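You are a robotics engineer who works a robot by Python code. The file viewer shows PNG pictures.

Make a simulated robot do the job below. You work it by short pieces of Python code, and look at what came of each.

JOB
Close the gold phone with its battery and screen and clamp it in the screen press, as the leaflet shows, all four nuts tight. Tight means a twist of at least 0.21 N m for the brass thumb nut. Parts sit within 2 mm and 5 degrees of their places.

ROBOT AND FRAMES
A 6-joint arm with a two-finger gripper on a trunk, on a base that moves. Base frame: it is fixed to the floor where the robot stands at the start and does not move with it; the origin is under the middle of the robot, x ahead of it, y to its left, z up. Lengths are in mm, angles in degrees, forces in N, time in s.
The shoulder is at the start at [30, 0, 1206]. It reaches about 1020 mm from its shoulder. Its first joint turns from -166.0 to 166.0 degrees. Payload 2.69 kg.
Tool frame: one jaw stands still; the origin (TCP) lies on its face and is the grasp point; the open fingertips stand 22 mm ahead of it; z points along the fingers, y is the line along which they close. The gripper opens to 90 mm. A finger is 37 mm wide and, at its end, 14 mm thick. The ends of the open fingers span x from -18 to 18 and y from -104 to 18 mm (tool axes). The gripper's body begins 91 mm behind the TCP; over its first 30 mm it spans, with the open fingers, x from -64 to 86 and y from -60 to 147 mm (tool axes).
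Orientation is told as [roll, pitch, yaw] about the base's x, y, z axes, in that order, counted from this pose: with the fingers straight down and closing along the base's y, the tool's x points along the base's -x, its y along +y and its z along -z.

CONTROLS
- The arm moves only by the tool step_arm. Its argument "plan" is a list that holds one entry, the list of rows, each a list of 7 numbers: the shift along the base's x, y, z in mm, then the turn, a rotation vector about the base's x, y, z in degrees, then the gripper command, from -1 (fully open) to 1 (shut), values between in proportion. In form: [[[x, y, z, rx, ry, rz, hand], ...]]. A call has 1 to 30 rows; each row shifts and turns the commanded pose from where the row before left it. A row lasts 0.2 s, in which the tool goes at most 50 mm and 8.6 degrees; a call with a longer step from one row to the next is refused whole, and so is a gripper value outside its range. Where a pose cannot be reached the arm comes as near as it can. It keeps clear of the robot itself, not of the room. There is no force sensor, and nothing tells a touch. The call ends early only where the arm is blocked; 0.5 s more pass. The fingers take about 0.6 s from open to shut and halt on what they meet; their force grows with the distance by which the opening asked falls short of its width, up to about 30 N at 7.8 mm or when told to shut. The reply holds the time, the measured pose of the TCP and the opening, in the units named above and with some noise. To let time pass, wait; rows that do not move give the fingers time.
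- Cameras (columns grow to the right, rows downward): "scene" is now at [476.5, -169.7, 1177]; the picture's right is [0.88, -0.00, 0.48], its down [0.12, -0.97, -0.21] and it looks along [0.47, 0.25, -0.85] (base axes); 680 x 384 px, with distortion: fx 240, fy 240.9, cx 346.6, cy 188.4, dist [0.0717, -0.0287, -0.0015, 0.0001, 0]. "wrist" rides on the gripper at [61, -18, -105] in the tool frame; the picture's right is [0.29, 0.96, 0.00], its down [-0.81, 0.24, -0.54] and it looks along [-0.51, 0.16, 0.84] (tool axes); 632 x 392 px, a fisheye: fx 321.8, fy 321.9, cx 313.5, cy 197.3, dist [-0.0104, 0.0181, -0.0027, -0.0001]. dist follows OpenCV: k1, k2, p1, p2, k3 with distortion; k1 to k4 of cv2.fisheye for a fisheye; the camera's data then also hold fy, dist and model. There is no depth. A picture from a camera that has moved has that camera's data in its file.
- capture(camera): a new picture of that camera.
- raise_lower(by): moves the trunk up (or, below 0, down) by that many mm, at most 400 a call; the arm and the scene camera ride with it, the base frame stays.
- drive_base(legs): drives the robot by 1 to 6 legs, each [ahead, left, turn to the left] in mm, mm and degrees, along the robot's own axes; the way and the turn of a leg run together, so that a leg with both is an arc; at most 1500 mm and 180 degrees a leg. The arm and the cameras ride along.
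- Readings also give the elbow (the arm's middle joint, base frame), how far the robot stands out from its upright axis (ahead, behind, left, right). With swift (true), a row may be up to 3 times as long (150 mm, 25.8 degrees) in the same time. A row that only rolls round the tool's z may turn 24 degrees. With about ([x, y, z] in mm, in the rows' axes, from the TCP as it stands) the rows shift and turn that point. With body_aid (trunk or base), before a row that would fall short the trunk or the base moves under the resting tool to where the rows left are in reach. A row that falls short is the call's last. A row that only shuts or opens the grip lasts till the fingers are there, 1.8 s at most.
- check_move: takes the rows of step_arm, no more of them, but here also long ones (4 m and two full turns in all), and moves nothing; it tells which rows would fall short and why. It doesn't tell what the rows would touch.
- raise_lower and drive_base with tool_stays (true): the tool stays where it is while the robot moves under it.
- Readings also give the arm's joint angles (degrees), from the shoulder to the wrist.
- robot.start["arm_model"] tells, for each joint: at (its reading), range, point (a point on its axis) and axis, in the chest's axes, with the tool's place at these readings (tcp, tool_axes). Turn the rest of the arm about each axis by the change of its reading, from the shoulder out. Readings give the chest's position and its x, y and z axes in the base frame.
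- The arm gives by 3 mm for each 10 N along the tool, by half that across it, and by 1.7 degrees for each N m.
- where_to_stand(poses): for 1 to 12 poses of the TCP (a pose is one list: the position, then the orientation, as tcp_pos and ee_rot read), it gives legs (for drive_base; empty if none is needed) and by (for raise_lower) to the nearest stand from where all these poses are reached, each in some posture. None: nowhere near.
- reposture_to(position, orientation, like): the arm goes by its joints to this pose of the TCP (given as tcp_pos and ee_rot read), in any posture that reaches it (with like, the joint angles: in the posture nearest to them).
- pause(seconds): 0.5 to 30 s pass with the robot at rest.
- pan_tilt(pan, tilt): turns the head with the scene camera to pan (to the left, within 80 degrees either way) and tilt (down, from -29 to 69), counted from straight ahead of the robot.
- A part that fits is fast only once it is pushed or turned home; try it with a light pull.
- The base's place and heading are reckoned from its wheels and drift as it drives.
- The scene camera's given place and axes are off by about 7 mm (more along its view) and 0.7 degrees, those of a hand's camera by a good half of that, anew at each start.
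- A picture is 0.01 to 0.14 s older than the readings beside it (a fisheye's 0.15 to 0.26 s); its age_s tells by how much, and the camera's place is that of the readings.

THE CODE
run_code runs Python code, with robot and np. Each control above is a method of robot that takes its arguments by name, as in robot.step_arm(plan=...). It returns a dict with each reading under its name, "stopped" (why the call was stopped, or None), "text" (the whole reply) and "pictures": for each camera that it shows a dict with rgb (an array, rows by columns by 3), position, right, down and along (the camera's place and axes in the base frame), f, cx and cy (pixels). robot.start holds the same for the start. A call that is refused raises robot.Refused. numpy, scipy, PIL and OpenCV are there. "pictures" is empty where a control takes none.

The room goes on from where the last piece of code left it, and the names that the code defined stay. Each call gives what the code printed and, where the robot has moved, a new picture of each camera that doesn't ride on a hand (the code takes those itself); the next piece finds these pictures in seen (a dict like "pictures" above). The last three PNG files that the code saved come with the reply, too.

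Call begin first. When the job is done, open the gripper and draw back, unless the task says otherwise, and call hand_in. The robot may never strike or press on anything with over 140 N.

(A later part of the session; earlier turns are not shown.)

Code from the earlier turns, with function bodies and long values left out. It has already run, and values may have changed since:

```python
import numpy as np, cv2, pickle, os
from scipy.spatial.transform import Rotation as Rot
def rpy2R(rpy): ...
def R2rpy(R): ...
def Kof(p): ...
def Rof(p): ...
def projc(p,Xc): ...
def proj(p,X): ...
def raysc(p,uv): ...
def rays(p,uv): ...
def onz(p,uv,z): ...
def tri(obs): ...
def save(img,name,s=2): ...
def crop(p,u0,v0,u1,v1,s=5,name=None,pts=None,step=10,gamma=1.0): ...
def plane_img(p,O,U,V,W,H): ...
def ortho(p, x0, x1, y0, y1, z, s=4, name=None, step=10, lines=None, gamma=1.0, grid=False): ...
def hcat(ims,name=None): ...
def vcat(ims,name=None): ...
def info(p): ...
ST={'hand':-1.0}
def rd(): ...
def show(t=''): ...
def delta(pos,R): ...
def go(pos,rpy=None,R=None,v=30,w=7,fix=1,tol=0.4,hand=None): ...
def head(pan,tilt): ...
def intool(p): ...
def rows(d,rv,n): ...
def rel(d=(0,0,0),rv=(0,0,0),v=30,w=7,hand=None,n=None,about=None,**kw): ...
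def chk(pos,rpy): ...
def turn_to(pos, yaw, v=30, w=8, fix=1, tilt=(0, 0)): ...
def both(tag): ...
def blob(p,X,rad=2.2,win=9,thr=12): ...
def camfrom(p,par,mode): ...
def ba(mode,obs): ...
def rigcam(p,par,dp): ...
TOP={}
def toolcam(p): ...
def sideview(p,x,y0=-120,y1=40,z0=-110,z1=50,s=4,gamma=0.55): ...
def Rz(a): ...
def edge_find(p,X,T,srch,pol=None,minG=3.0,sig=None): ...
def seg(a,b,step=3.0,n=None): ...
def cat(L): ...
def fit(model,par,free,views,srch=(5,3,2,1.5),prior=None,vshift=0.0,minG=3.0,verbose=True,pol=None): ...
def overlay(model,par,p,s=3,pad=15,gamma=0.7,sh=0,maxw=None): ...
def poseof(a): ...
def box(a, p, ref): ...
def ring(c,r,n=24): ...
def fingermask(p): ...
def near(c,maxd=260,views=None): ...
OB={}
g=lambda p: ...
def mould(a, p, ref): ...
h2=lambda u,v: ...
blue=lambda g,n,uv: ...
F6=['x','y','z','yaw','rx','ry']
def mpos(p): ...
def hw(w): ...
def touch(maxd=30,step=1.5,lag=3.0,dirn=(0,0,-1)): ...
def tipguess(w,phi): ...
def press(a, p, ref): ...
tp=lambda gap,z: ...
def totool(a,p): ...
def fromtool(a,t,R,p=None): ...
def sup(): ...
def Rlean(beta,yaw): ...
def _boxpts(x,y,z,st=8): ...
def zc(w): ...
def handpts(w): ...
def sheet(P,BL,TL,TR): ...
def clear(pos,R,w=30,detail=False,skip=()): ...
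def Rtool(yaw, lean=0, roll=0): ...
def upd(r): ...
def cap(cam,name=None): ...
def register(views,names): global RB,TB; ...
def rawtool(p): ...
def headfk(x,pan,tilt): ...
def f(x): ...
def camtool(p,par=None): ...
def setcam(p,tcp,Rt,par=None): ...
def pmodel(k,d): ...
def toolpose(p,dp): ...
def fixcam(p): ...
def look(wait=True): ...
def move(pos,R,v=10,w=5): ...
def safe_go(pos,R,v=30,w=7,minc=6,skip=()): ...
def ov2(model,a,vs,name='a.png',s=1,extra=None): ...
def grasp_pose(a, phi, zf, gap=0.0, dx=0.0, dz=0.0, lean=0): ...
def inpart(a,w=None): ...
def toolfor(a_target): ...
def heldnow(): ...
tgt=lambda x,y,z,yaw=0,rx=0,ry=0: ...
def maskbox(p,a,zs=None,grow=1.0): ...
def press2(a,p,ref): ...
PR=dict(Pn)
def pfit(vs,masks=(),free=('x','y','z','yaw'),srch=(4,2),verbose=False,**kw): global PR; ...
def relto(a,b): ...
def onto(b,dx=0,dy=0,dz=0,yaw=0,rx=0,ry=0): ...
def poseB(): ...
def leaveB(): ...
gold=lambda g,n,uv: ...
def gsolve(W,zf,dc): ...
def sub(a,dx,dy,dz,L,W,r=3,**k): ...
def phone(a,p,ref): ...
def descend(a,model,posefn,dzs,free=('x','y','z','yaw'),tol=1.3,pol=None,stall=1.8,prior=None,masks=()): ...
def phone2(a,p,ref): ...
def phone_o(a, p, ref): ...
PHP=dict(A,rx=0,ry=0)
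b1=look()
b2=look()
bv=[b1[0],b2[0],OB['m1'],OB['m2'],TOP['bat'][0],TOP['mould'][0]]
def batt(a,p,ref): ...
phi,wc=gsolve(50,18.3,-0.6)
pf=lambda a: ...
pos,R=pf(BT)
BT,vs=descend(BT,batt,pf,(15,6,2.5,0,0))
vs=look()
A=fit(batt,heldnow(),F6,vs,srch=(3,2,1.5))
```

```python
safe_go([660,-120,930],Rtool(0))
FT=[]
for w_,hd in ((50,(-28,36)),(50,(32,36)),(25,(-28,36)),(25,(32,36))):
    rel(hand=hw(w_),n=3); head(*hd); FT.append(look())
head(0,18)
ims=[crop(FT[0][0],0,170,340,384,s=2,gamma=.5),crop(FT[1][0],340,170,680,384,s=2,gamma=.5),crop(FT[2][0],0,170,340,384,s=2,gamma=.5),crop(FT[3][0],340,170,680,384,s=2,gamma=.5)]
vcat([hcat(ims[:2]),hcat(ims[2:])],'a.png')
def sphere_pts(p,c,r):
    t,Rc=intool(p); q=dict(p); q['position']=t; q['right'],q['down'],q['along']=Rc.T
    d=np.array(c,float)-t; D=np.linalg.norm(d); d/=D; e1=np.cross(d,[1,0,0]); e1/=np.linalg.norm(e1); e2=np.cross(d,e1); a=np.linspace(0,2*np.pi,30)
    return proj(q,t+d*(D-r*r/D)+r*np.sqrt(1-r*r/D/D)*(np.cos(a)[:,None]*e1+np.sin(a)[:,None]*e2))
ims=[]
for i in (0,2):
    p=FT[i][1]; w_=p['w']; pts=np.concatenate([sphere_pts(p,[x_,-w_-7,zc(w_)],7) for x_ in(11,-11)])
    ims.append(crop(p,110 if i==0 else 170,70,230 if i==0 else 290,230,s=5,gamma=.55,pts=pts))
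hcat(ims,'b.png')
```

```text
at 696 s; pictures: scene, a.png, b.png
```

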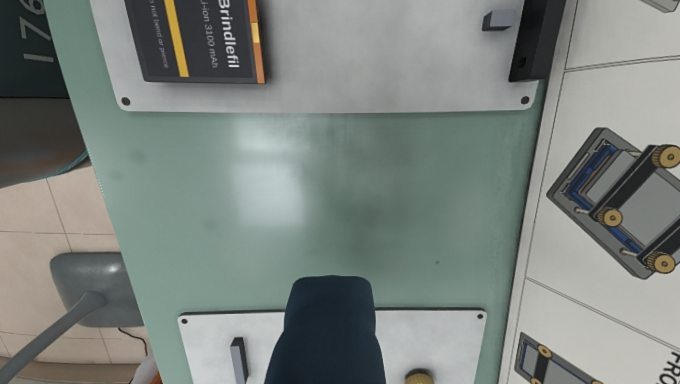

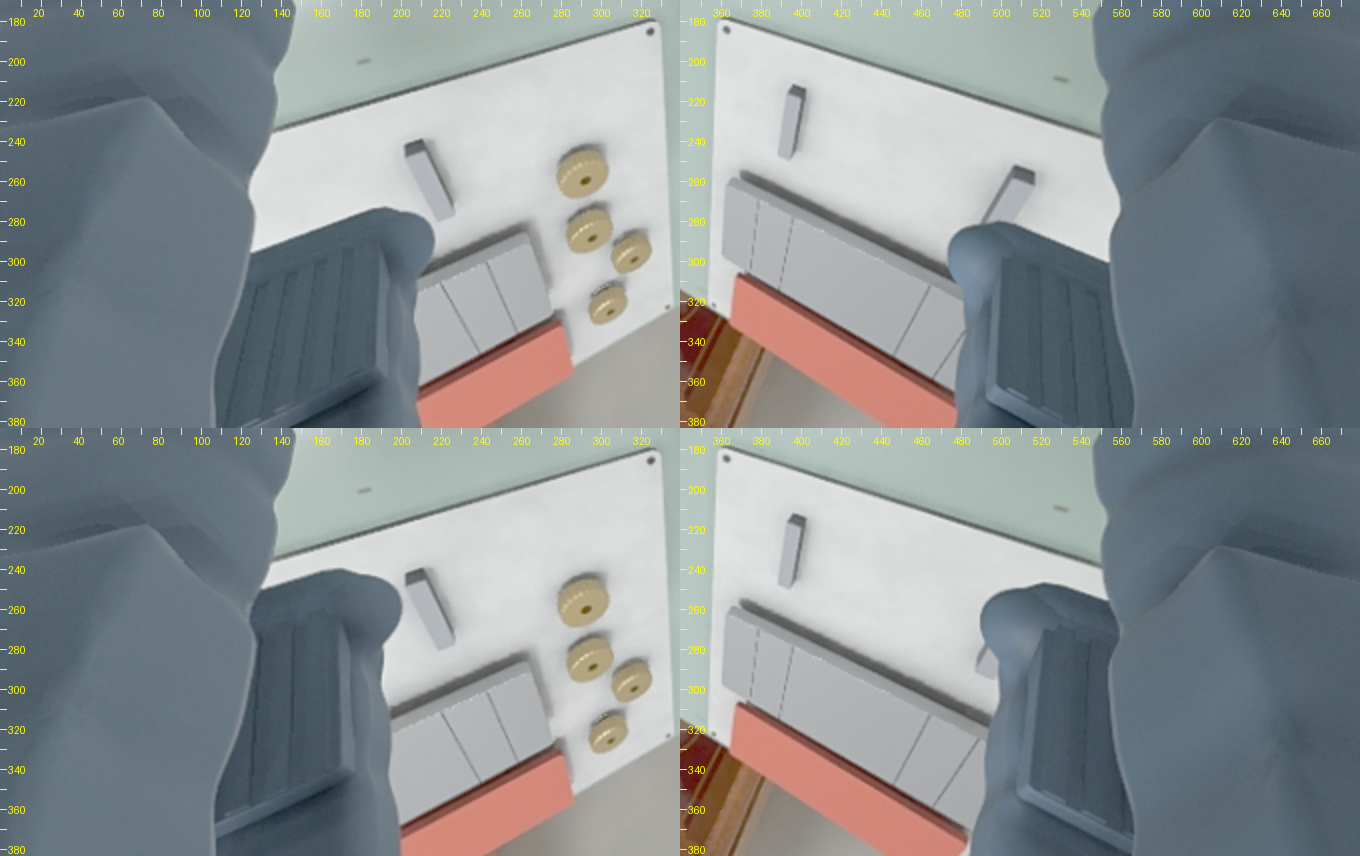

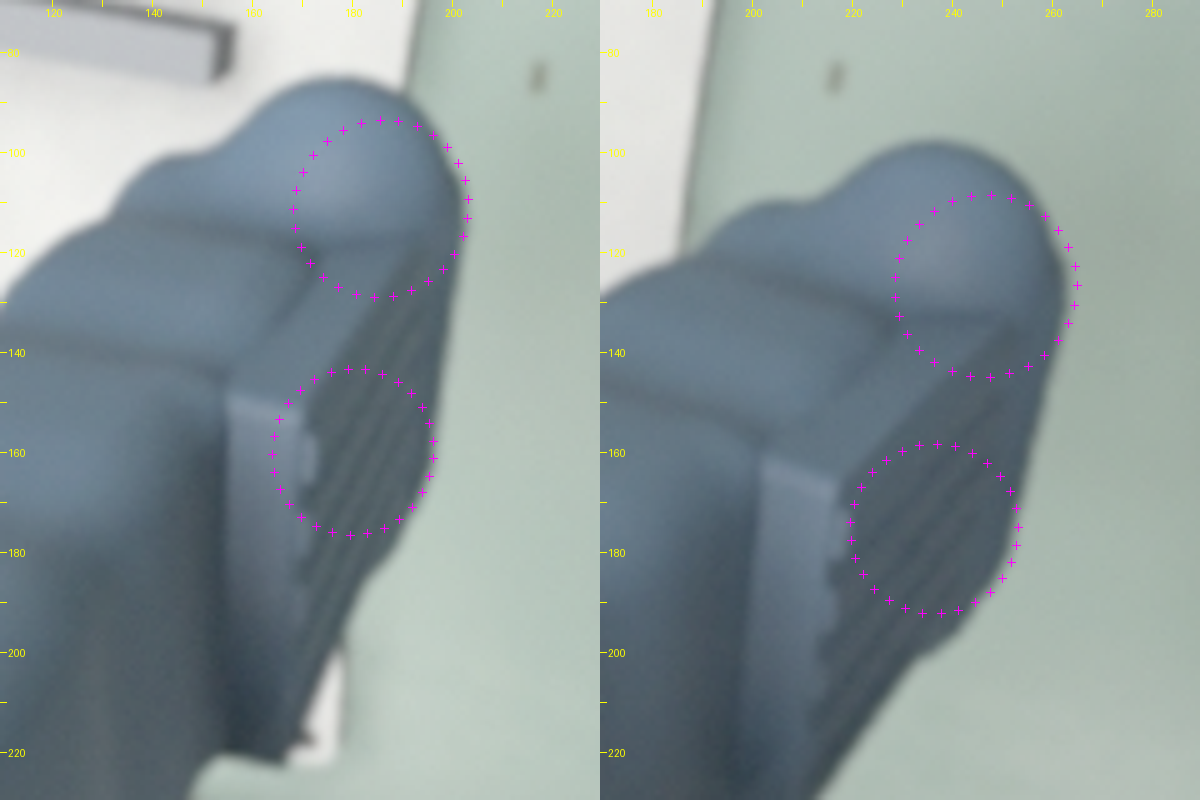

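```python
phi,wc=gsolve(50,17.3,2.7); print(phi,wc)
pf=lambda a:grasp_pose(a,phi,17.3,gap=2.0,dx=15)
rel(hand=hw(wc+6),n=4); head(0,18)
pos,R=pf(BT); safe_go(pos+[0,0,45],R); vs=look()
BT=fit(batt,BT,F6,vs,srch=(6,4,2,1.5)); BT=dict(BT,rx=0,ry=0,z=836.0)
BT,vs=descend(BT,batt,pf,(15,6,2.5,0,0)); print(BT['z'])
rel([0,-0.8,0],n=1); show()
rel(hand=hw(45.5),n=4); show()
vs=look(); A=fit(batt,BT,F6,vs,srch=(6,4,2,1.5)); print(inpart(A))
ov2(batt,A,vs)
```

```text
9.250268304881061 49.69276739422509
{'x': 583.18, 'y': 2.12, 'z': 836.35, 'yaw': 0.01, 'rx': 2.77, 'ry': 0.0} n [35, 104] med 0.25 in 0.91 
15 err [ 0.4   0.16 -0.53] fixtip [15.5, 28.0, 9.9] capsule [15.6, -35.9, 11.3] relrot [9.5, -0.3, 0.1] 55.8
6 err [0.33 0.3  1.09] fixtip [15.3, 28.1, 2.5] capsule [15.2, -35.8, 4.0] relrot [9.4, 0.2, -0.0] 55.8
2.5 err [-0.87  0.23 -0.51] fixtip [14.2, 27.8, -2.7] capsule [14.2, -36.1, -0.5] relrot [8.8, -0.2, -0.0] 55.8
0 err [-0.06 -0.06  0.05] fixtip [15.0, 27.8, -4.6] capsule [15.2, -36.1, -3.1] relrot [9.5, -0.2, 0.2] 55.8
0 err [ 0.04 -0.47  0.04] fixtip [14.9, 27.4, -4.6] capsule [14.9, -36.5, -3.3] relrot [9.6, 0.4, -0.0] 55.8
836.3202066496985
 pos [598.7   26.47 854.19] rpy [ 9.6   0.4  -0.02] w 55.8 q [10.0, 18.6, 0.0, 141.5, 23.7, 23.7, -32.1] t 705.6
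 pos [598.17  25.86 853.09] rpy [ 9.6   0.5  -0.02] w 48.7 q [10.1, 18.7, 0.0, 141.4, 23.6, 23.8, -32.1] t 707.0
{'x': 582.28, 'y': 3.61, 'z': 836.37, 'yaw': 0.5, 'rx': 2.55, 'ry': -0.12} n [18, 78] med 0.21 in 0.77 
('fixtip', [16.3, 25.3, -6.3], 'capsule', [15.8, -31.4, -2.1], 'relrot', [7.0, 0.6, -0.5])
at 707 s; pictures: scene, a.png
```

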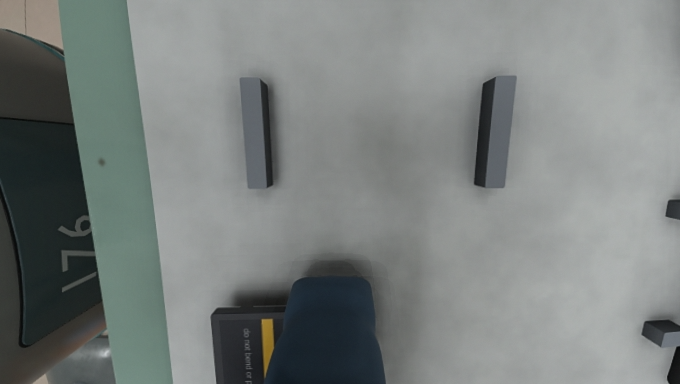

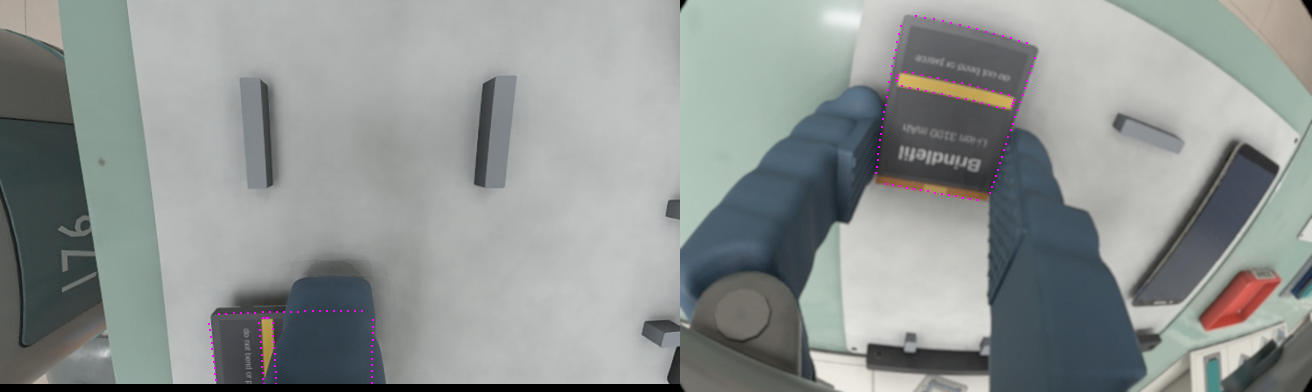

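```python
A=fit(batt,dict(A,rx=0,ry=0,z=836.2),['x','y','yaw'],vs[1:],srch=(3,2,1.5)); print(inpart(A)); HELD=dict(a=A,tR=totool(A,vs[0]))
rel([0,0,10],v=2.5); rel([0,0,40],v=10); vs=look(); show()
A=fit(batt,heldnow(),['x','y','z','yaw'],vs[1:],srch=(3,2,1.5)); print(inpart(A))
A6=fit(batt,heldnow(),F6,vs[1:],srch=(3,2,1.5)); print(inpart(A6))
hcat([overlay(batt,A,vs[0],s=3,pad=30),overlay(batt,A,vs[1],s=3,pad=30)],'a.png')
```

```text
{'x': 582.32, 'y': 3.79, 'yaw': 0.06} n [78] med 0.17 in 0.76 
('fixtip', [16.1, 25.5, -5.0], 'capsule', [16.0, -31.3, -3.3], 'relrot', [9.6, 0.5, -0.1])
 pos [598.17  26.62 901.43] rpy [ 9.6   0.5  -0.02] w 48.7 q [9.9, 11.0, 0.0, 140.1, 17.7, 32.1, -25.3] t 710.0
{'x': 581.99, 'y': 4.83, 'z': 884.71, 'yaw': 0.2} n [78] med 0.11 in 0.82 
('fixtip', [16.1, 25.4, -5.0], 'capsule', [15.9, -31.4, -3.3], 'relrot', [9.6, 0.5, -0.2])
{'x': 582.0, 'y': 4.81, 'z': 884.62, 'yaw': 0.31, 'rx': 0.65, 'ry': 0.0} n [78] med 0.12 in 0.82 
('fixtip', [16.1, 25.3, -5.2], 'capsule', [15.8, -31.4, -2.9], 'relrot', [8.9, 0.5, -0.3])
at 710 s; pictures: scene, a.png
```

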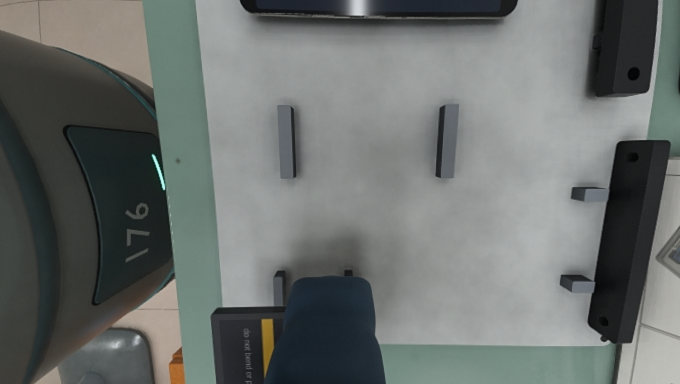

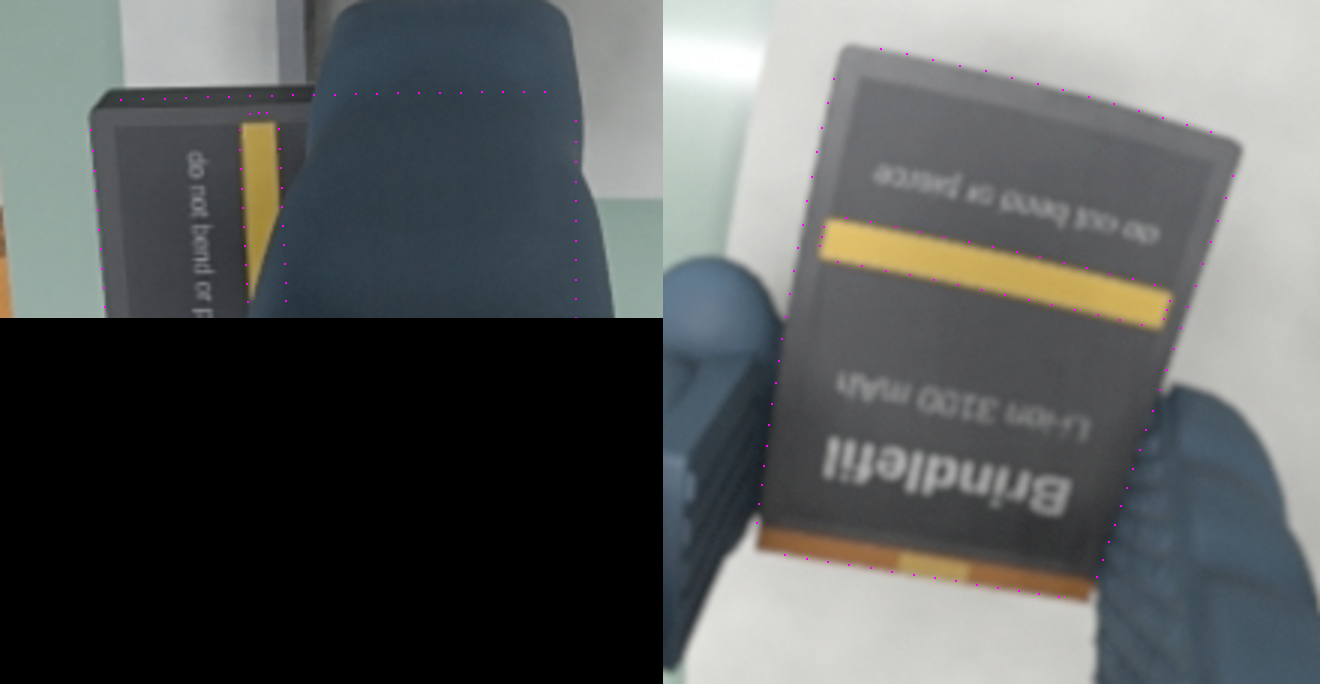

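```python
HELD=dict(a=A,tR=totool(A,vs[0]))
def batpose(ph,dz,th=19,ex=-46.3,dy=0):
    c,R=poseof(ph); Rb=R@Rot.from_euler('y',-th,degrees=True).as_matrix()
    q=c+R@[ex,dy,-5.3+dz]-Rb@[-35,0,-4.0]; return tgt(*q,ph['yaw'],0,-th)
def batrel(ph):
    c,R=poseof(ph); a=heldnow(); cb,Rb=poseof(a); return np.round(R.T@(cb+Rb@[-35,0,-4]-c)-[-46.3,0,-5.3],2),relto(a,ph)[1]
safe_go(*toolfor(tgt(720,195,915,0)),v=25); safe_go(*toolfor(batpose(PHP,55)),v=20,w=4)
print(clear(*toolfor(batpose(PHP,0)),56,True))
for dz in (25,10):
    move(*toolfor(batpose(PHP,dz)),v=8); vs=look(); Ah=heldnow(); mv=[maskbox(p,Ah,grow=1.5) for p in vs]
    PHs=fit(phone_o,PHP,['x','y','yaw'],mv[:1],srch=(4,2,1.5),pol=gold,prior=dict(yaw=.1))
    PHP=fit(phone_o,PHP,['x','y','z','yaw'],mv[1:],srch=(4,2,1.5),pol=gold,prior=dict(z=.4,yaw=.1,x=2,y=2)); print(dz,batrel(PHP))
hcat([overlay(phone_o,PHP,vs[0],s=1,pad=700),overlay(phone_o,PHP,vs[1],s=2,pad=20)],'a.png')
```

```text
{}
{'x': 911.08, 'y': 194.48, 'yaw': 0.22} n [106] med 0.34 in 0.83 
{'x': 911.31, 'y': 195.06, 'z': 849.57, 'yaw': 0.11} n [35] med 0.08 in 0.97 
25 (array([-0.13, -0.82, 24.73]), array([  0.33, -18.9 ,  -0.1 ]))
{'x': 911.92, 'y': 195.36, 'yaw': 0.19} n [70] med 0.17 in 0.71 
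{'x': 912.16, 'y': 195.54, 'z': 849.12, 'yaw': 0.12} n [63] med 0.26 in 0.76 
10 (array([-0.7 ,  1.04,  9.39]), array([ -0.27, -18.9 ,   0.1 ]))
at 718 s; pictures: scene, a.png
```

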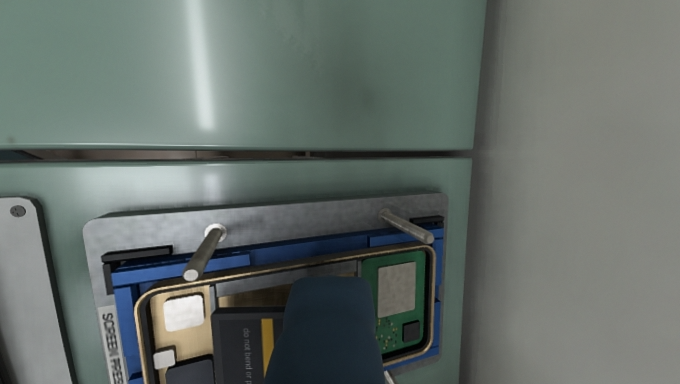

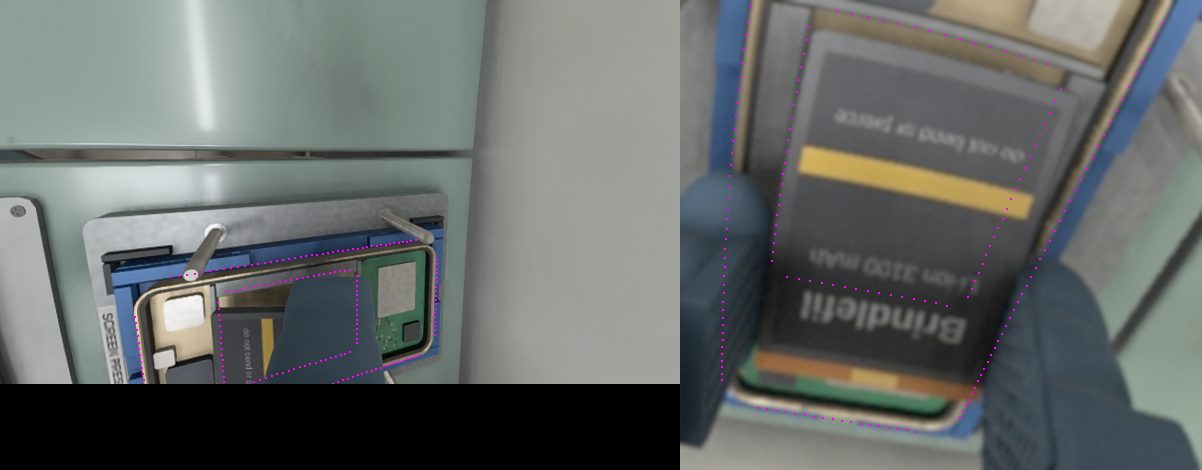

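```python
def gmove(pos,R,gain=0.65,v=4):
    d,rv=delta(pos,R); d[:2]*=gain; return rel(d,rv*gain,v,5)
for dz in (6.5,4.8,4.5,2.2,0.6):
    gmove(*toolfor(batpose(PHP,dz))); vs=look(); Ah=heldnow(); mv=[maskbox(p,Ah,grow=1.5) for p in vs]
    PHP=fit(phone_o,PHP,['x','y','z','yaw'],mv,srch=(3,2,1.5),pol=gold,prior=dict(z=.4,yaw=.1,x=2,y=2),verbose=False); e_,r_=batrel(PHP); print(dz,e_,r_,ST['w'])
    if dz<4.6 and (max(abs(e_[:2]))>1.0 or e_[2]-dz>1.8): break
A2=fit(batt,heldnow(),F6,vs[1:],srch=(3,2,1.5)); print(inpart(A2))
hcat([crop(vs[0],100,220,460,384,s=2,gamma=.7),crop(vs[1],140,0,420,260,s=2,gamma=.7)],'a.png')
```

```text
6.5 [ 0.58 -0.18  6.55] [ -0.27 -18.9    0.09] 48.7
4.8 [0.1  0.7  5.64] [  0.03 -18.8    0.17] 48.7
4.5 [-0.16 -0.36  4.61] [  0.23 -19.3   -0.33] 48.7
2.2 [0.13 0.01 2.22] [  0.03 -19.2    0.25] 48.7
0.6 [-0.33  0.59  0.97] [  0.03 -18.9   -0.05] 48.7
{'x': 897.01, 'y': 195.61, 'z': 858.87, 'yaw': -0.33, 'rx': -0.92, 'ry': -20.17} n [76] med 0.16 in 0.76 
('fixtip', [15.6, 25.5, -3.9], 'capsule', [15.6, -31.2, -3.3], 'relrot', [10.6, 1.8, 0.0])
at 722 s; pictures: scene, a.png
```

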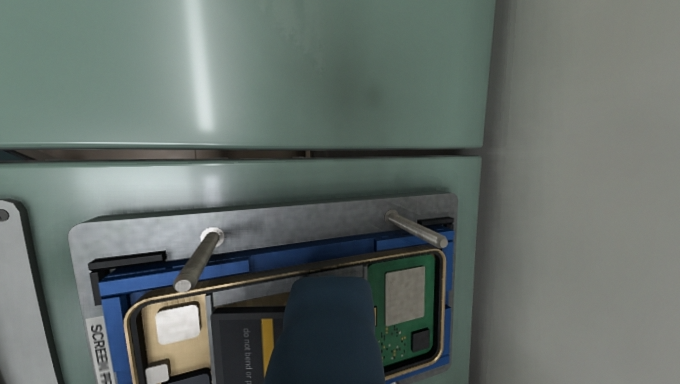

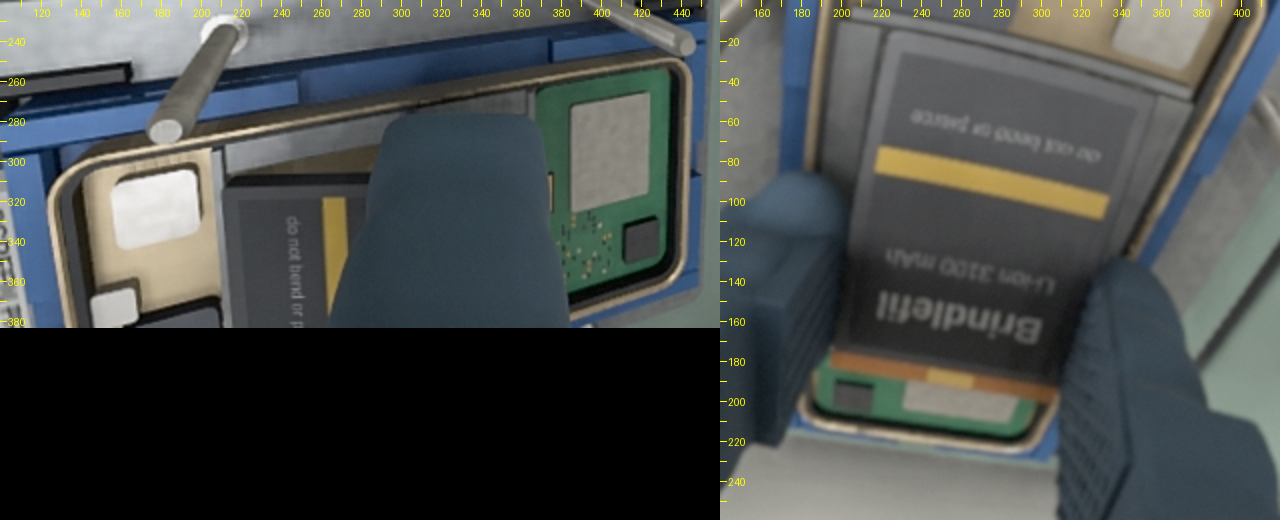

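```python
rel([0,-0.3,-0.8],n=1); show()
rel(hand=hw(56),n=4); show()
r1=look()
rel([0,1.5,6],v=3); rel([0,0,45],v=12)
safe_go([900,225,930],Rtool(0)); head(0,22); v1=look()
hcat([crop(r1[1],140,0,420,260,s=2,gamma=.7),crop(v1[0],210,130,470,300,s=3,gamma=.7)],'a.png')
```

```text
pos [907.14 216.58 879.09] rpy [  9.7  -18.3   -0.32] w 48.7 q [-13.3, 38.8, 0.0, 97.3, 12.9, 24.1, 1.2] t 722.9
 pos [906.1  215.97 878.99] rpy [  9.7  -18.3   -0.32] w 55.8 q [-13.2, 38.8, 0.0, 97.3, 12.8, 24.2, 1.2] t 724.0
at 729 s; pictures: scene, a.png
```

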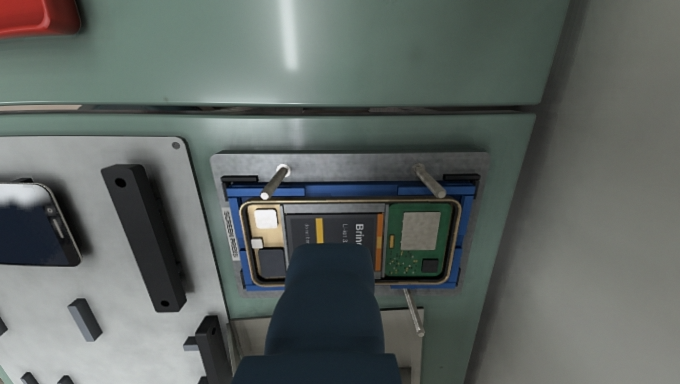

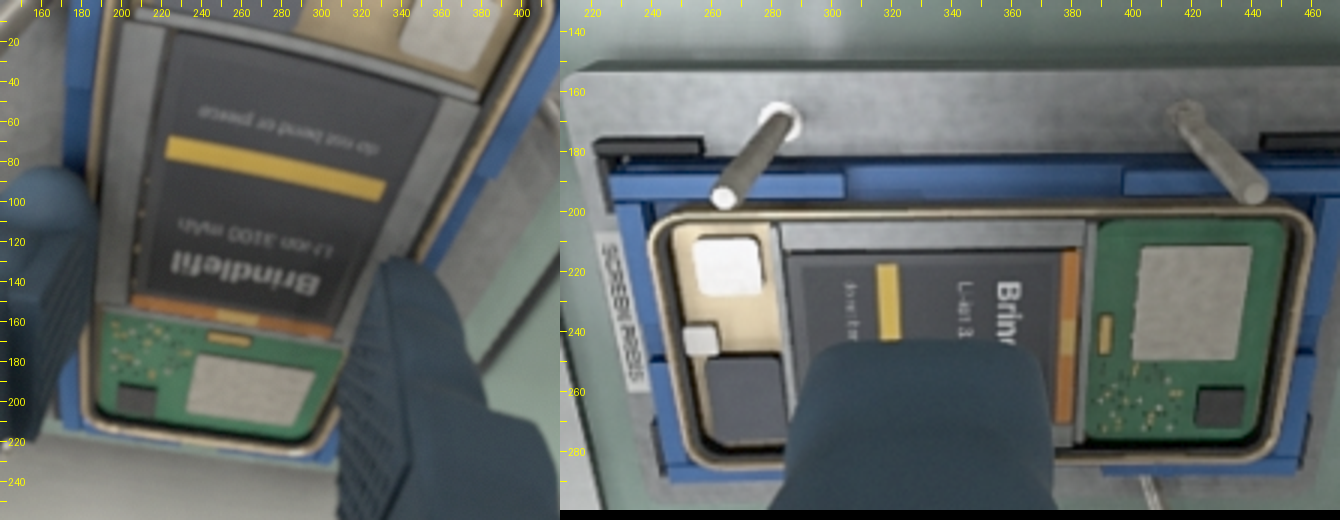

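```python
v2=poseB()
def phone_r(a,p,ref):
    return box(dict(sub(a,0,0,-0.15,154.2,74.5,10),top=False,h=7),p,dict(sub(ref,0,0,-0.15,154.2,74.5,10),h=7))
def batt_g(a,p,ref):
    return cat([box(sub(a,-11.1,0,0,5.7,44.7,r=1),p,sub(ref,-11.1,0,0,5.7,44.7,r=1)),box(sub(a,32.8,0,0,4.4,50,r=1),p,sub(ref,32.8,0,0,4.4,50,r=1))])
vv=[v2[0],v1[0],v1[1],r1[1]]
PHP=fit(phone_r,PHP,['x','y','z','yaw'],vv,srch=(4,2,1.5),pol=gold,vshift=.4,verbose=2)
vv2=[]
for p,sh in zip(vv,PHP['_sh']): q=dict(p); q['position']=p['position']-sh; vv2.append(q)
BP=dict(BT,**onto(PHP,dx=-11.5,dz=-1.2))
BP=fit(batt_g,BP,F6,vv2,srch=(4,2,1.5),pol=gold); print(relto(BP,PHP))
overlay(batt_g,BP,vv2[0],s=4,pad=60).save('a.png')
```

```text
{'x': 909.24, 'y': 195.19, 'z': 849.05, 'yaw': 0.41} n [124, 88, 62, 48] med 0.12 in 0.95 shift [[0.8, -0.3, -0.1], [2.1, -0.9, -0.0], [-0.0, 0.1, 2.4], [0.0, 0.0, 0.3]]
{'x': 897.62, 'y': 195.42, 'z': 848.73, 'yaw': -0.11, 'rx': -0.78, 'ry': 1.66} n [72, 29, 72, 67] med 0.30 in 0.77 
(array([-11.62,   0.31,  -0.32]), array([-0.78,  1.66, -0.52]))
at 736 s; pictures: scene, a.png
```

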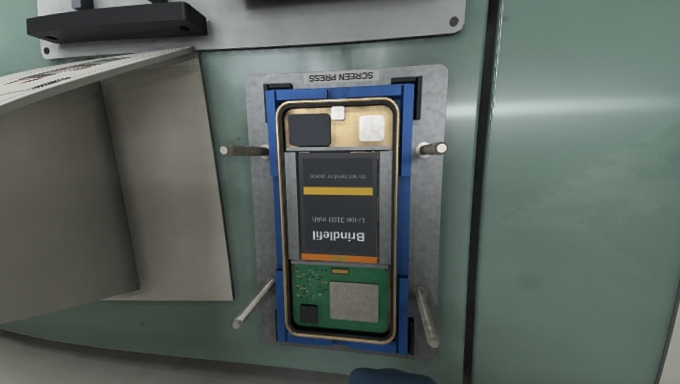

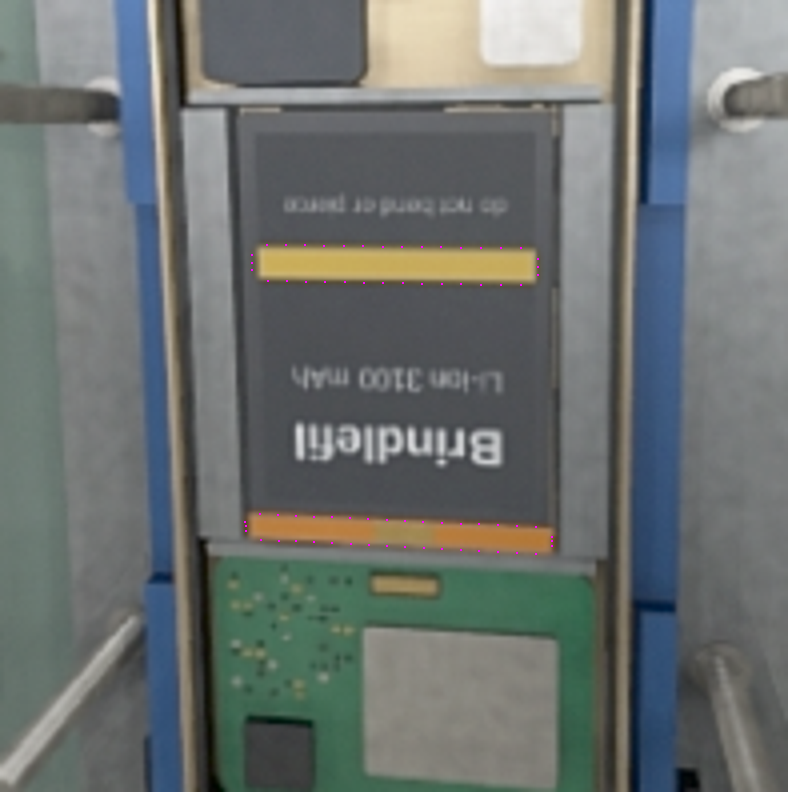

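```python
PHP=dict(PHP,x=910.8,y=194.8,z=849.1,yaw=0.15)
safe_go([900,235,935],Rtool(45)); head(0,18); safe_go([899.5,190,905],Rtool(0)); vs=look()
move([899.5,188.5,880],Rtool(0),v=8); show()
print(touch(maxd=18,step=1.5,lag=3.0)); vs=look(); show()
print('battery top',ST['pos'][2]-22)
rel([0,0,10],v=4); rel([0,0,45],v=15)
safe_go([740,205,930],Rtool(0)); head(0,10)
safe_go([630,130,885],Rtool(0)); s1=look()
safe_go([630,50,880],Rtool(0)); head(0,-18); s2=look()
safe_go([640,215,885],Rtool(0)); head(0,14); s3=look()
vcat([crop(s2[0],130,10,560,170,s=3,gamma=.55),crop(s3[0],100,230,560,384,s=3,gamma=.55)],'a.png')
```

```text
pos [900.09 189.02 879.59] rpy [ 0.    0.1  -0.22] w 14.3 q [-12.9, 45.3, 0.0, 81.4, 0.2, 53.1, 13.0] t 742.0
True
 pos [899.05 188.82 868.77] rpy [ 0.3   0.   -0.22] w 14.3 q [-12.9, 46.3, 0.0, 81.5, 0.3, 52.0, 12.8] t 746.8
battery top 846.7663670375263
at 759 s; pictures: scene, a.png
```

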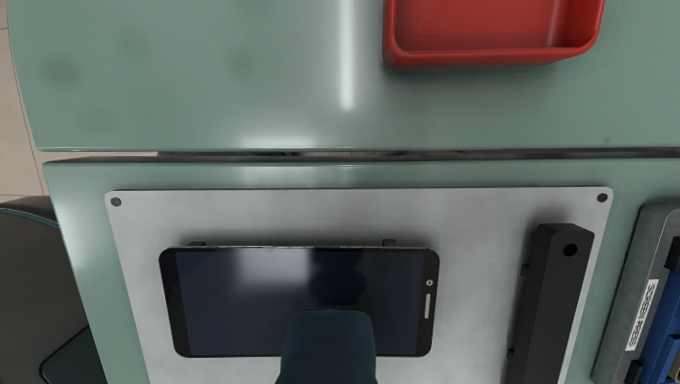

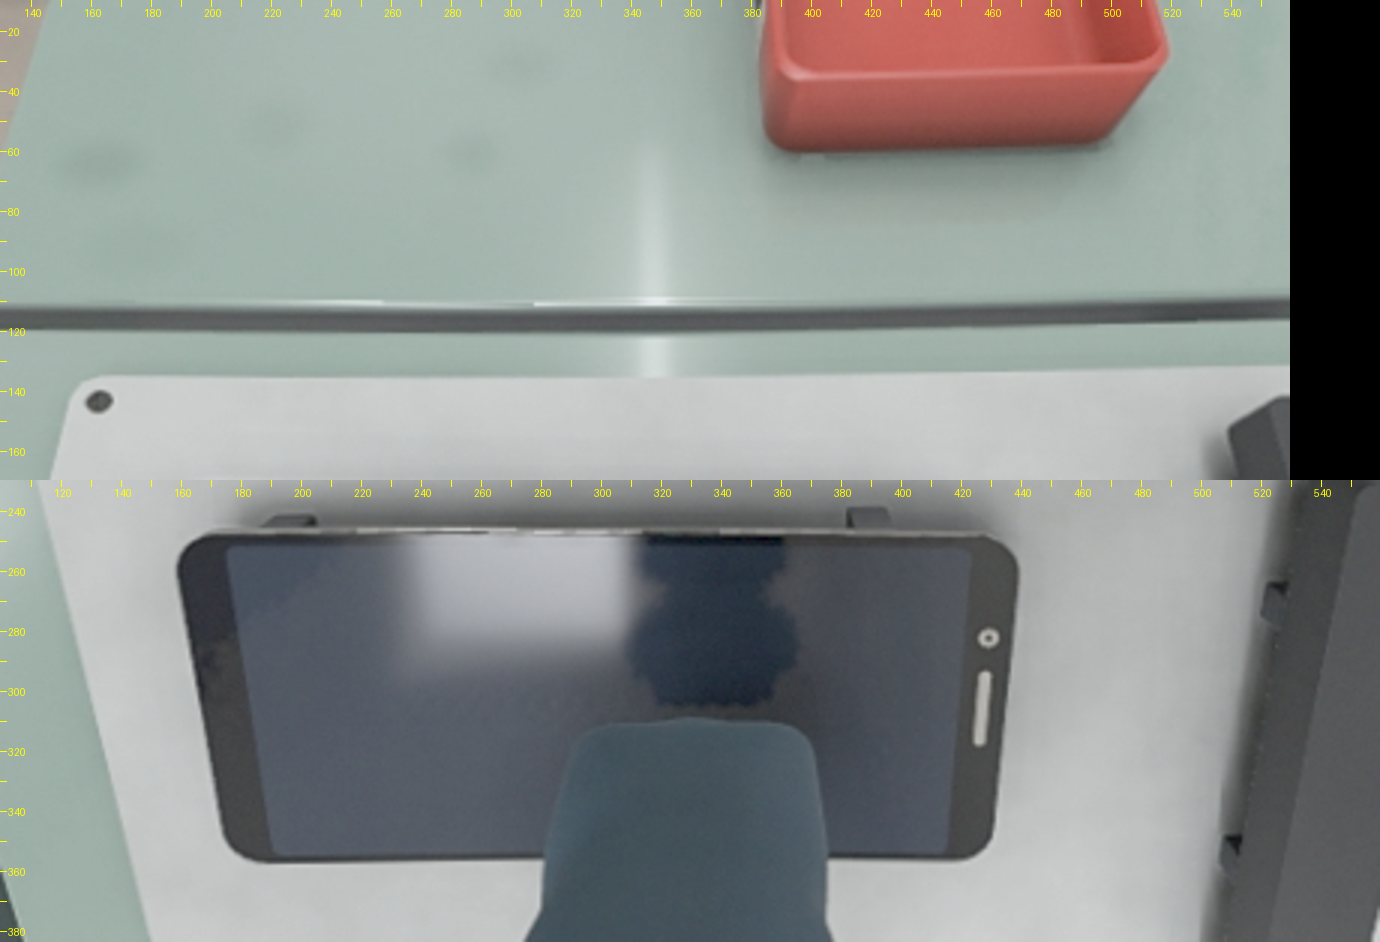

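```python
SC=dict(x=623.7,y=205.1,z=834.3,yaw=-1.2,rx=0,ry=0,L=149.8,W=69.8,h=2,r=10,top=True)
sv=[s1[0],s2[0],s3[0],TOP['scr'][0],s3[1]]
dark=None
SC=fit(box,SC,['x','y','z','yaw','L','W'],sv,vshift=.3,srch=(3,2,1.5),verbose=2)
Ds=fit(box,dict(sub(SC,0,0,0,132,66,r=3),skip=((1,1),(1,-1))),['x','z','L'],sv[:4],vshift=.3,srch=(4,2,1.5),minG=1.5)
p=s2[0]; uv=proj(p,[[623,170,834]])[0]; print(uv,p['position'])
pts=np.concatenate([proj(p,box(dict(SC,z=SC['z']-d),p,SC)[0]) for d in (0,3)])
vcat([crop(p,110,170,540,330,s=3,gamma=.55),crop(p,130,270,260,330,s=10,gamma=.55,pts=pts)],'a.png')
```

```text
{'x': 623.77, 'y': 205.47, 'z': 833.85, 'yaw': -1.13, 'L': 149.89, 'W': 70.03} n [117, 118, 94, 117, 45] med 0.12 in 0.97 shift [[-0.1, -0.4, 0.2], [-0.1, 0.0, -0.0], [0.2, 0.0, -0.2], [0.1, -0.5, 0.4], [-0.0, 0.4, -0.5]]
{'x': 623.82, 'z': 834.55, 'L': 131.5} n [40, 40, 40, 40] med 0.06 in 1.00 
[316.03 311.11] [636.77 189.37 960.8 ]
at 759 s; pictures: a.png
```

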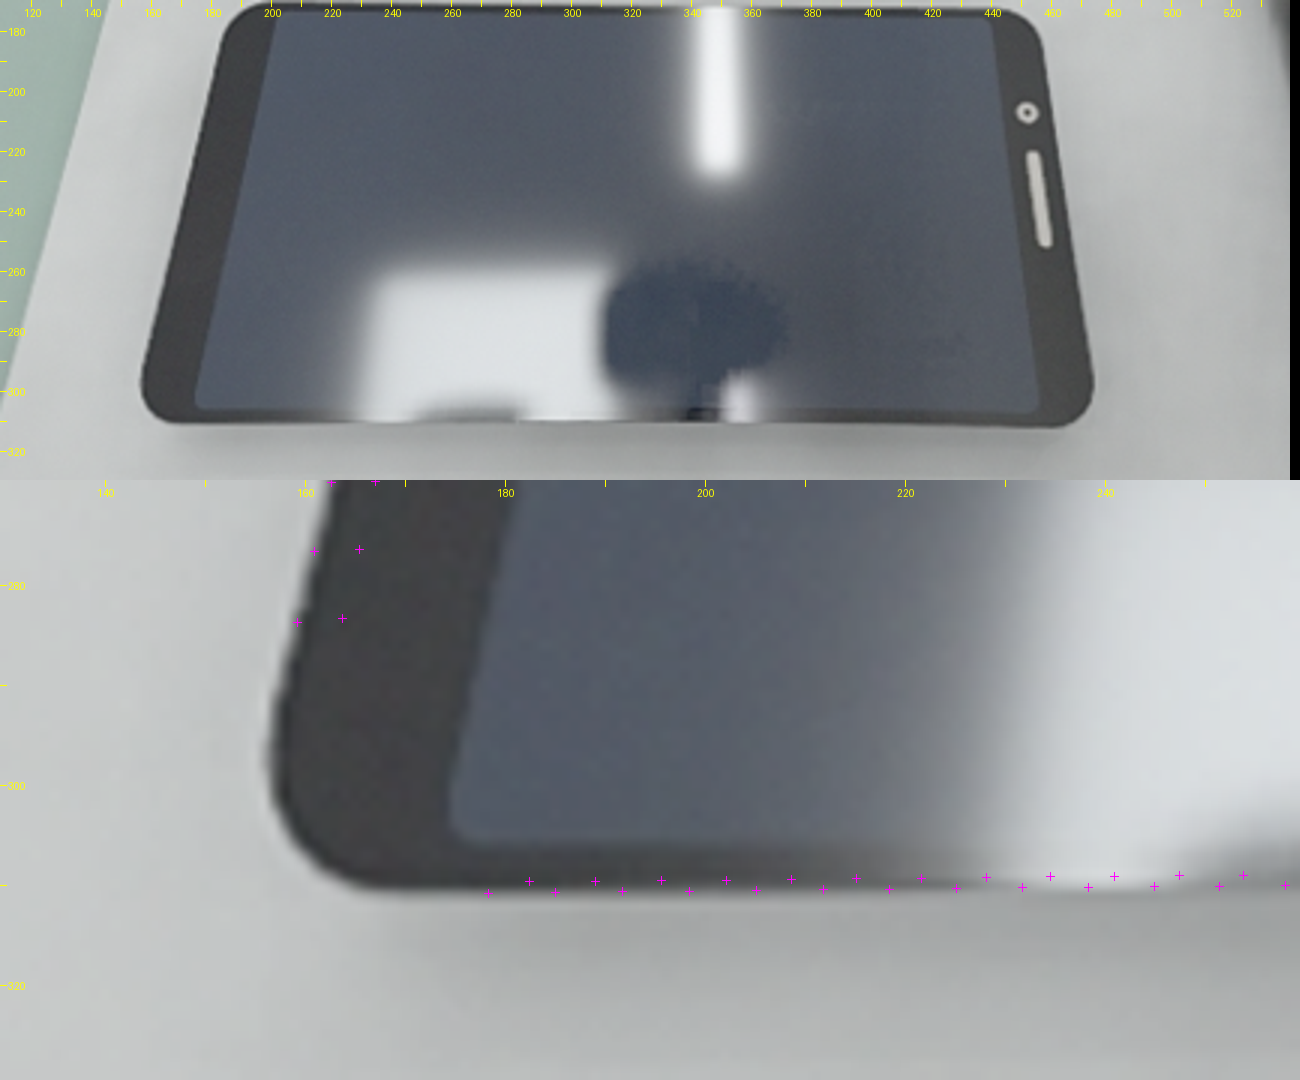

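```python
SC=dict(SC,z=834.0,L=149.9,W=70.0,h=2.5)
def scr(a,p,ref):
    out=[box(dict(a,top=True),p,ref)]
    if p['cam']=='scene': out=[box(dict(a,top=True,skip=((1,1),)),p,ref)]
    return cat(out)
phi,wc=gsolve(70,17.5,2.8); print(phi,wc)
pf=lambda a:grasp_pose(a,phi,17.5,gap=2.0,dx=20)
rel([0,0,10]); rel(hand=hw(wc+6),n=4); head(0,18)
pos,R=pf(SC); safe_go(pos+[0,0,30],R); vs=look()
SC,vs=descend(SC,scr,pf,(15,6,2.5,0.3,0.3),prior=dict(z=.15,yaw=.1,x=3,y=3)); print(SC['z'])
ov2(scr,SC,vs)
```

```text
9.996613472106471 69.3170390651982
15 err [-0.31 -0.21 -0.3 ] fixtip [19.7, 37.7, 10.3] capsule [19.5, -45.4, 12.3] relrot [10.3, 0.1, -0.1] 74.4
6 err [-0.88  0.46 -0.35] fixtip [19.1, 38.1, 1.2] capsule [18.9, -45.0, 4.2] relrot [9.6, 0.1, -0.1] 74.4
2.5 err [ 0.11 -1.13 -0.18] fixtip [20.2, 36.7, -2.1] capsule [20.0, -46.4, 0.2] relrot [10.1, -0.2, -0.1] 74.4
0.3 err [0.61 1.   0.04] fixtip [20.6, 38.8, -4.1] capsule [21.2, -44.3, -1.8] relrot [10.1, -0.2, 0.4] 74.4
0.3 err [-0.37 -0.15 -0.35] fixtip [19.5, 37.6, -4.5] capsule [19.4, -45.5, -1.9] relrot [9.9, 0.4, -0.1] 74.4
834.1017278758909
at 768 s; pictures: scene, a.png
```

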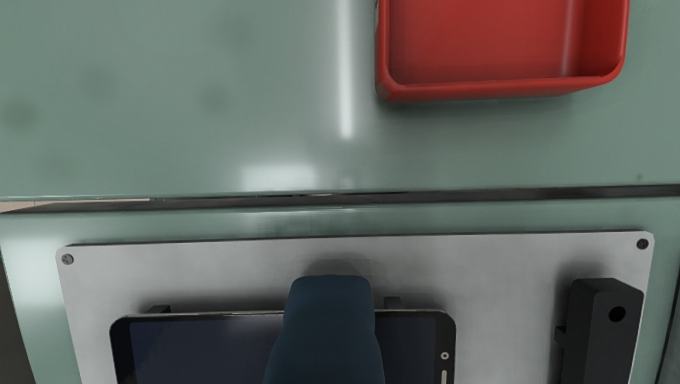

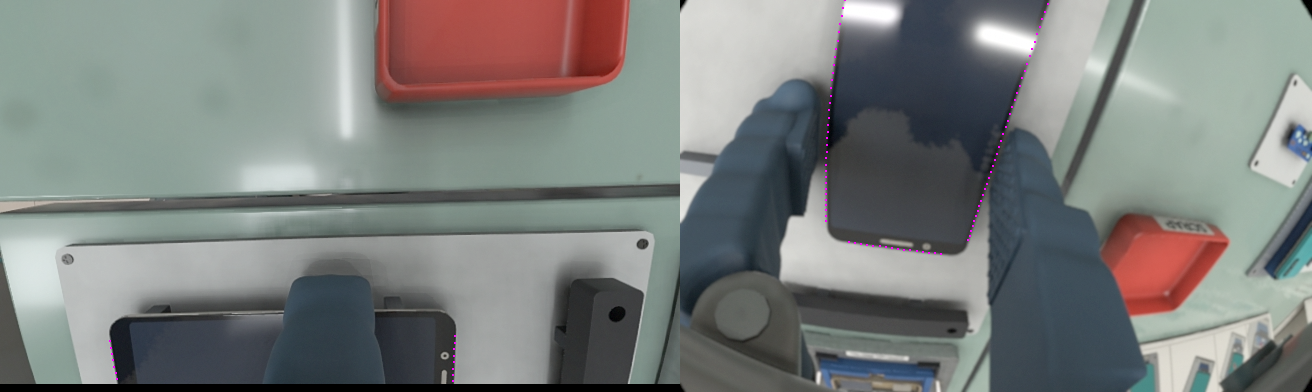

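```python
rel([0,-0.9,-0.4],n=1); show()
rel(hand=hw(65),n=4); show()
vs=look(); A=fit(scr,dict(SC,y=SC['y']+1),['x','y','yaw'],vs,srch=(5,3,1.5)); print(inpart(A)); HELD=dict(a=A,tR=totool(A,vs[0]))
rel([0,0,6],v=2); vs=look(); show()
A=fit(scr,heldnow(),F6,vs,srch=(4,2,1.5)); print(inpart(A))
ov2(scr,A,vs)
```

```text
pos [643.75 238.16 849.59] rpy [ 9.9   0.4  -1.32] w 74.4 q [-22.2, 24.7, 0.0, 130.2, 24.4, 23.2, 1.1] t 768.8
 pos [643.36 239.25 851.09] rpy [ 9.9   0.5  -1.32] w 68.4 q [-22.3, 24.6, 0.0, 130.1, 24.1, 23.4, 1.5] t 770.0
{'x': 623.27, 'y': 206.96, 'yaw': -1.23} n [14, 48] med 0.17 in 0.90 
('fixtip', [19.2, 35.9, -5.1], 'capsule', [19.1, -41.0, -3.5], 'relrot', [9.9, 0.5, -0.1])
 pos [643.59 238.59 856.53] rpy [ 9.9   0.5  -1.32] w 68.4 q [-22.3, 23.9, 0.0, 130.0, 23.2, 24.2, 2.5] t 771.6
{'x': 624.15, 'y': 206.95, 'z': 840.1, 'yaw': -1.08, 'rx': -0.17, 'ry': 0.6} n [15, 48] med 0.10 in 0.98 
('fixtip', [18.7, 35.8, -4.9], 'capsule', [18.4, -41.0, -3.5], 'relrot', [10.1, -0.1, -0.2])
at 772 s; pictures: scene, a.png
```

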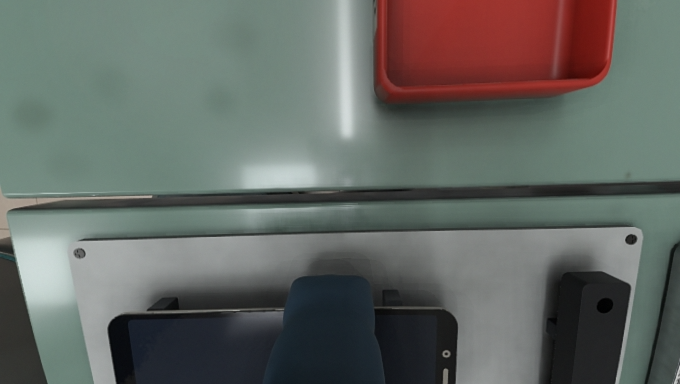

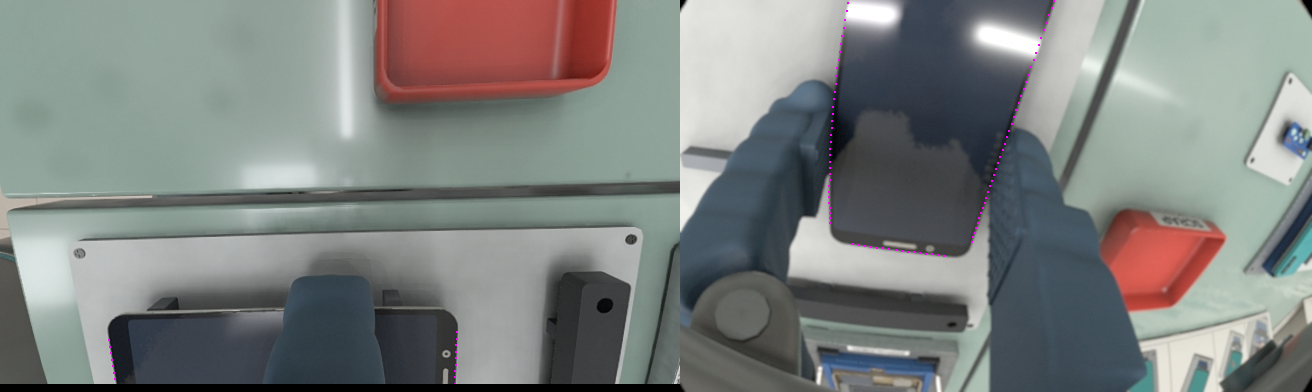

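```python
HELD=dict(a=A,tR=totool(A,vs[0]))
rel([0,0,22],v=6); vs=look()
def scr2(a,p,ref): return box(dict(a,top=True,step=2),p,ref)
A=fit(scr2,heldnow(),F6,vs,srch=(3,2,1.5),prior=dict(rx=1,ry=1)); print(inpart(A))
for p in vs: print(inpart(fit(scr2,A,['x','y','yaw'],[p],srch=(2,1.5))))
HELD=dict(a=A,tR=totool(A,vs[0])); SH=vs
def scrpose(ph,dz,th=5,ex=-75.0,dy=0):
    c,R=poseof(ph); Rb=R@Rot.from_euler('y',-th,degrees=True).as_matrix()
    q=c+R@[ex,dy,-1.6+dz]-Rb@[-75,0,-2.4]; return tgt(*q,ph['yaw'],0,-th)
def scrrel(ph):
    c,R=poseof(ph); a=heldnow(); cb,Rb=poseof(a); return np.round(R.T@(cb+Rb@[-75,0,-2.4]-c)-[-75,0,-1.6],2),relto(a,ph)[1]
rel([0,0,40],v=12)
safe_go(*toolfor(tgt(730,195,915,0)),v=25); safe_go(*toolfor(scrpose(PHP,50)),v=20,w=4)
print(clear(*toolfor(scrpose(PHP,0)),76,True))
for dz in (25,10):
    move(*toolfor(scrpose(PHP,dz)),v=8); vs=look(); Ah=heldnow(); mv=[maskbox(p,Ah,grow=0.5) for p in vs]
    PHP=fit(phone_r,PHP,['x','y','z','yaw'],mv,srch=(4,2,1.5),pol=gold,prior=dict(z=.3,yaw=.1,x=2,y=2)); print(dz,scrrel(PHP))
    pfit(vs,[Ah],use='bls',label=False); print('phone vs press',relto(PHP,PR))
vcat([overlay(phone_r,PHP,vs[0],s=3,pad=20),overlay(phone_r,PHP,vs[1],s=2,pad=20)],'a.png')
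```

```text
{'x': 624.15, 'y': 205.96, 'z': 862.09, 'yaw': -1.29, 'rx': -0.09, 'ry': 0.26} n [61, 74] med 0.16 in 0.93 
('fixtip', [19.0, 35.9, -5.2], 'capsule', [19.0, -40.9, -3.7], 'relrot', [10.0, 0.2, -0.0])
{'x': 624.17, 'y': 205.97, 'yaw': -1.33} n [62] med 0.16 in 0.90 
('fixtip', [18.9, 35.9, -5.2], 'capsule', [19.0, -40.9, -3.7], 'relrot', [10.0, 0.2, 0.0])
{'x': 624.07, 'y': 205.96, 'yaw': -1.22} n [73] med 0.11 in 0.97 
('fixtip', [19.1, 35.9, -5.2], 'capsule', [19.0, -40.9, -3.7], 'relrot', [10.0, 0.2, -0.1])
{}
{'x': 911.37, 'y': 194.69, 'z': 848.84, 'yaw': 0.19} n [48, 0] med 0.18 in 0.96 
25 (array([-0.29, -0.71, 23.64]), array([ 0.11, -5.04, -0.28]))
phone vs press (array([-0.1 , -0.75, 16.44]), array([0.  , 0.  , 0.09]))
{'x': 911.03, 'y': 195.13, 'z': 848.83, 'yaw': 0.38} n [26, 0] med 0.13 in 0.96 
10 (array([-0.55, -1.74, 10.67]), array([-0.09, -4.94, -0.07]))
phone vs press (array([-0.33, -0.56, 16.53]), array([0.  , 0.  , 0.26]))
at 782 s; pictures: scene, a.png
```

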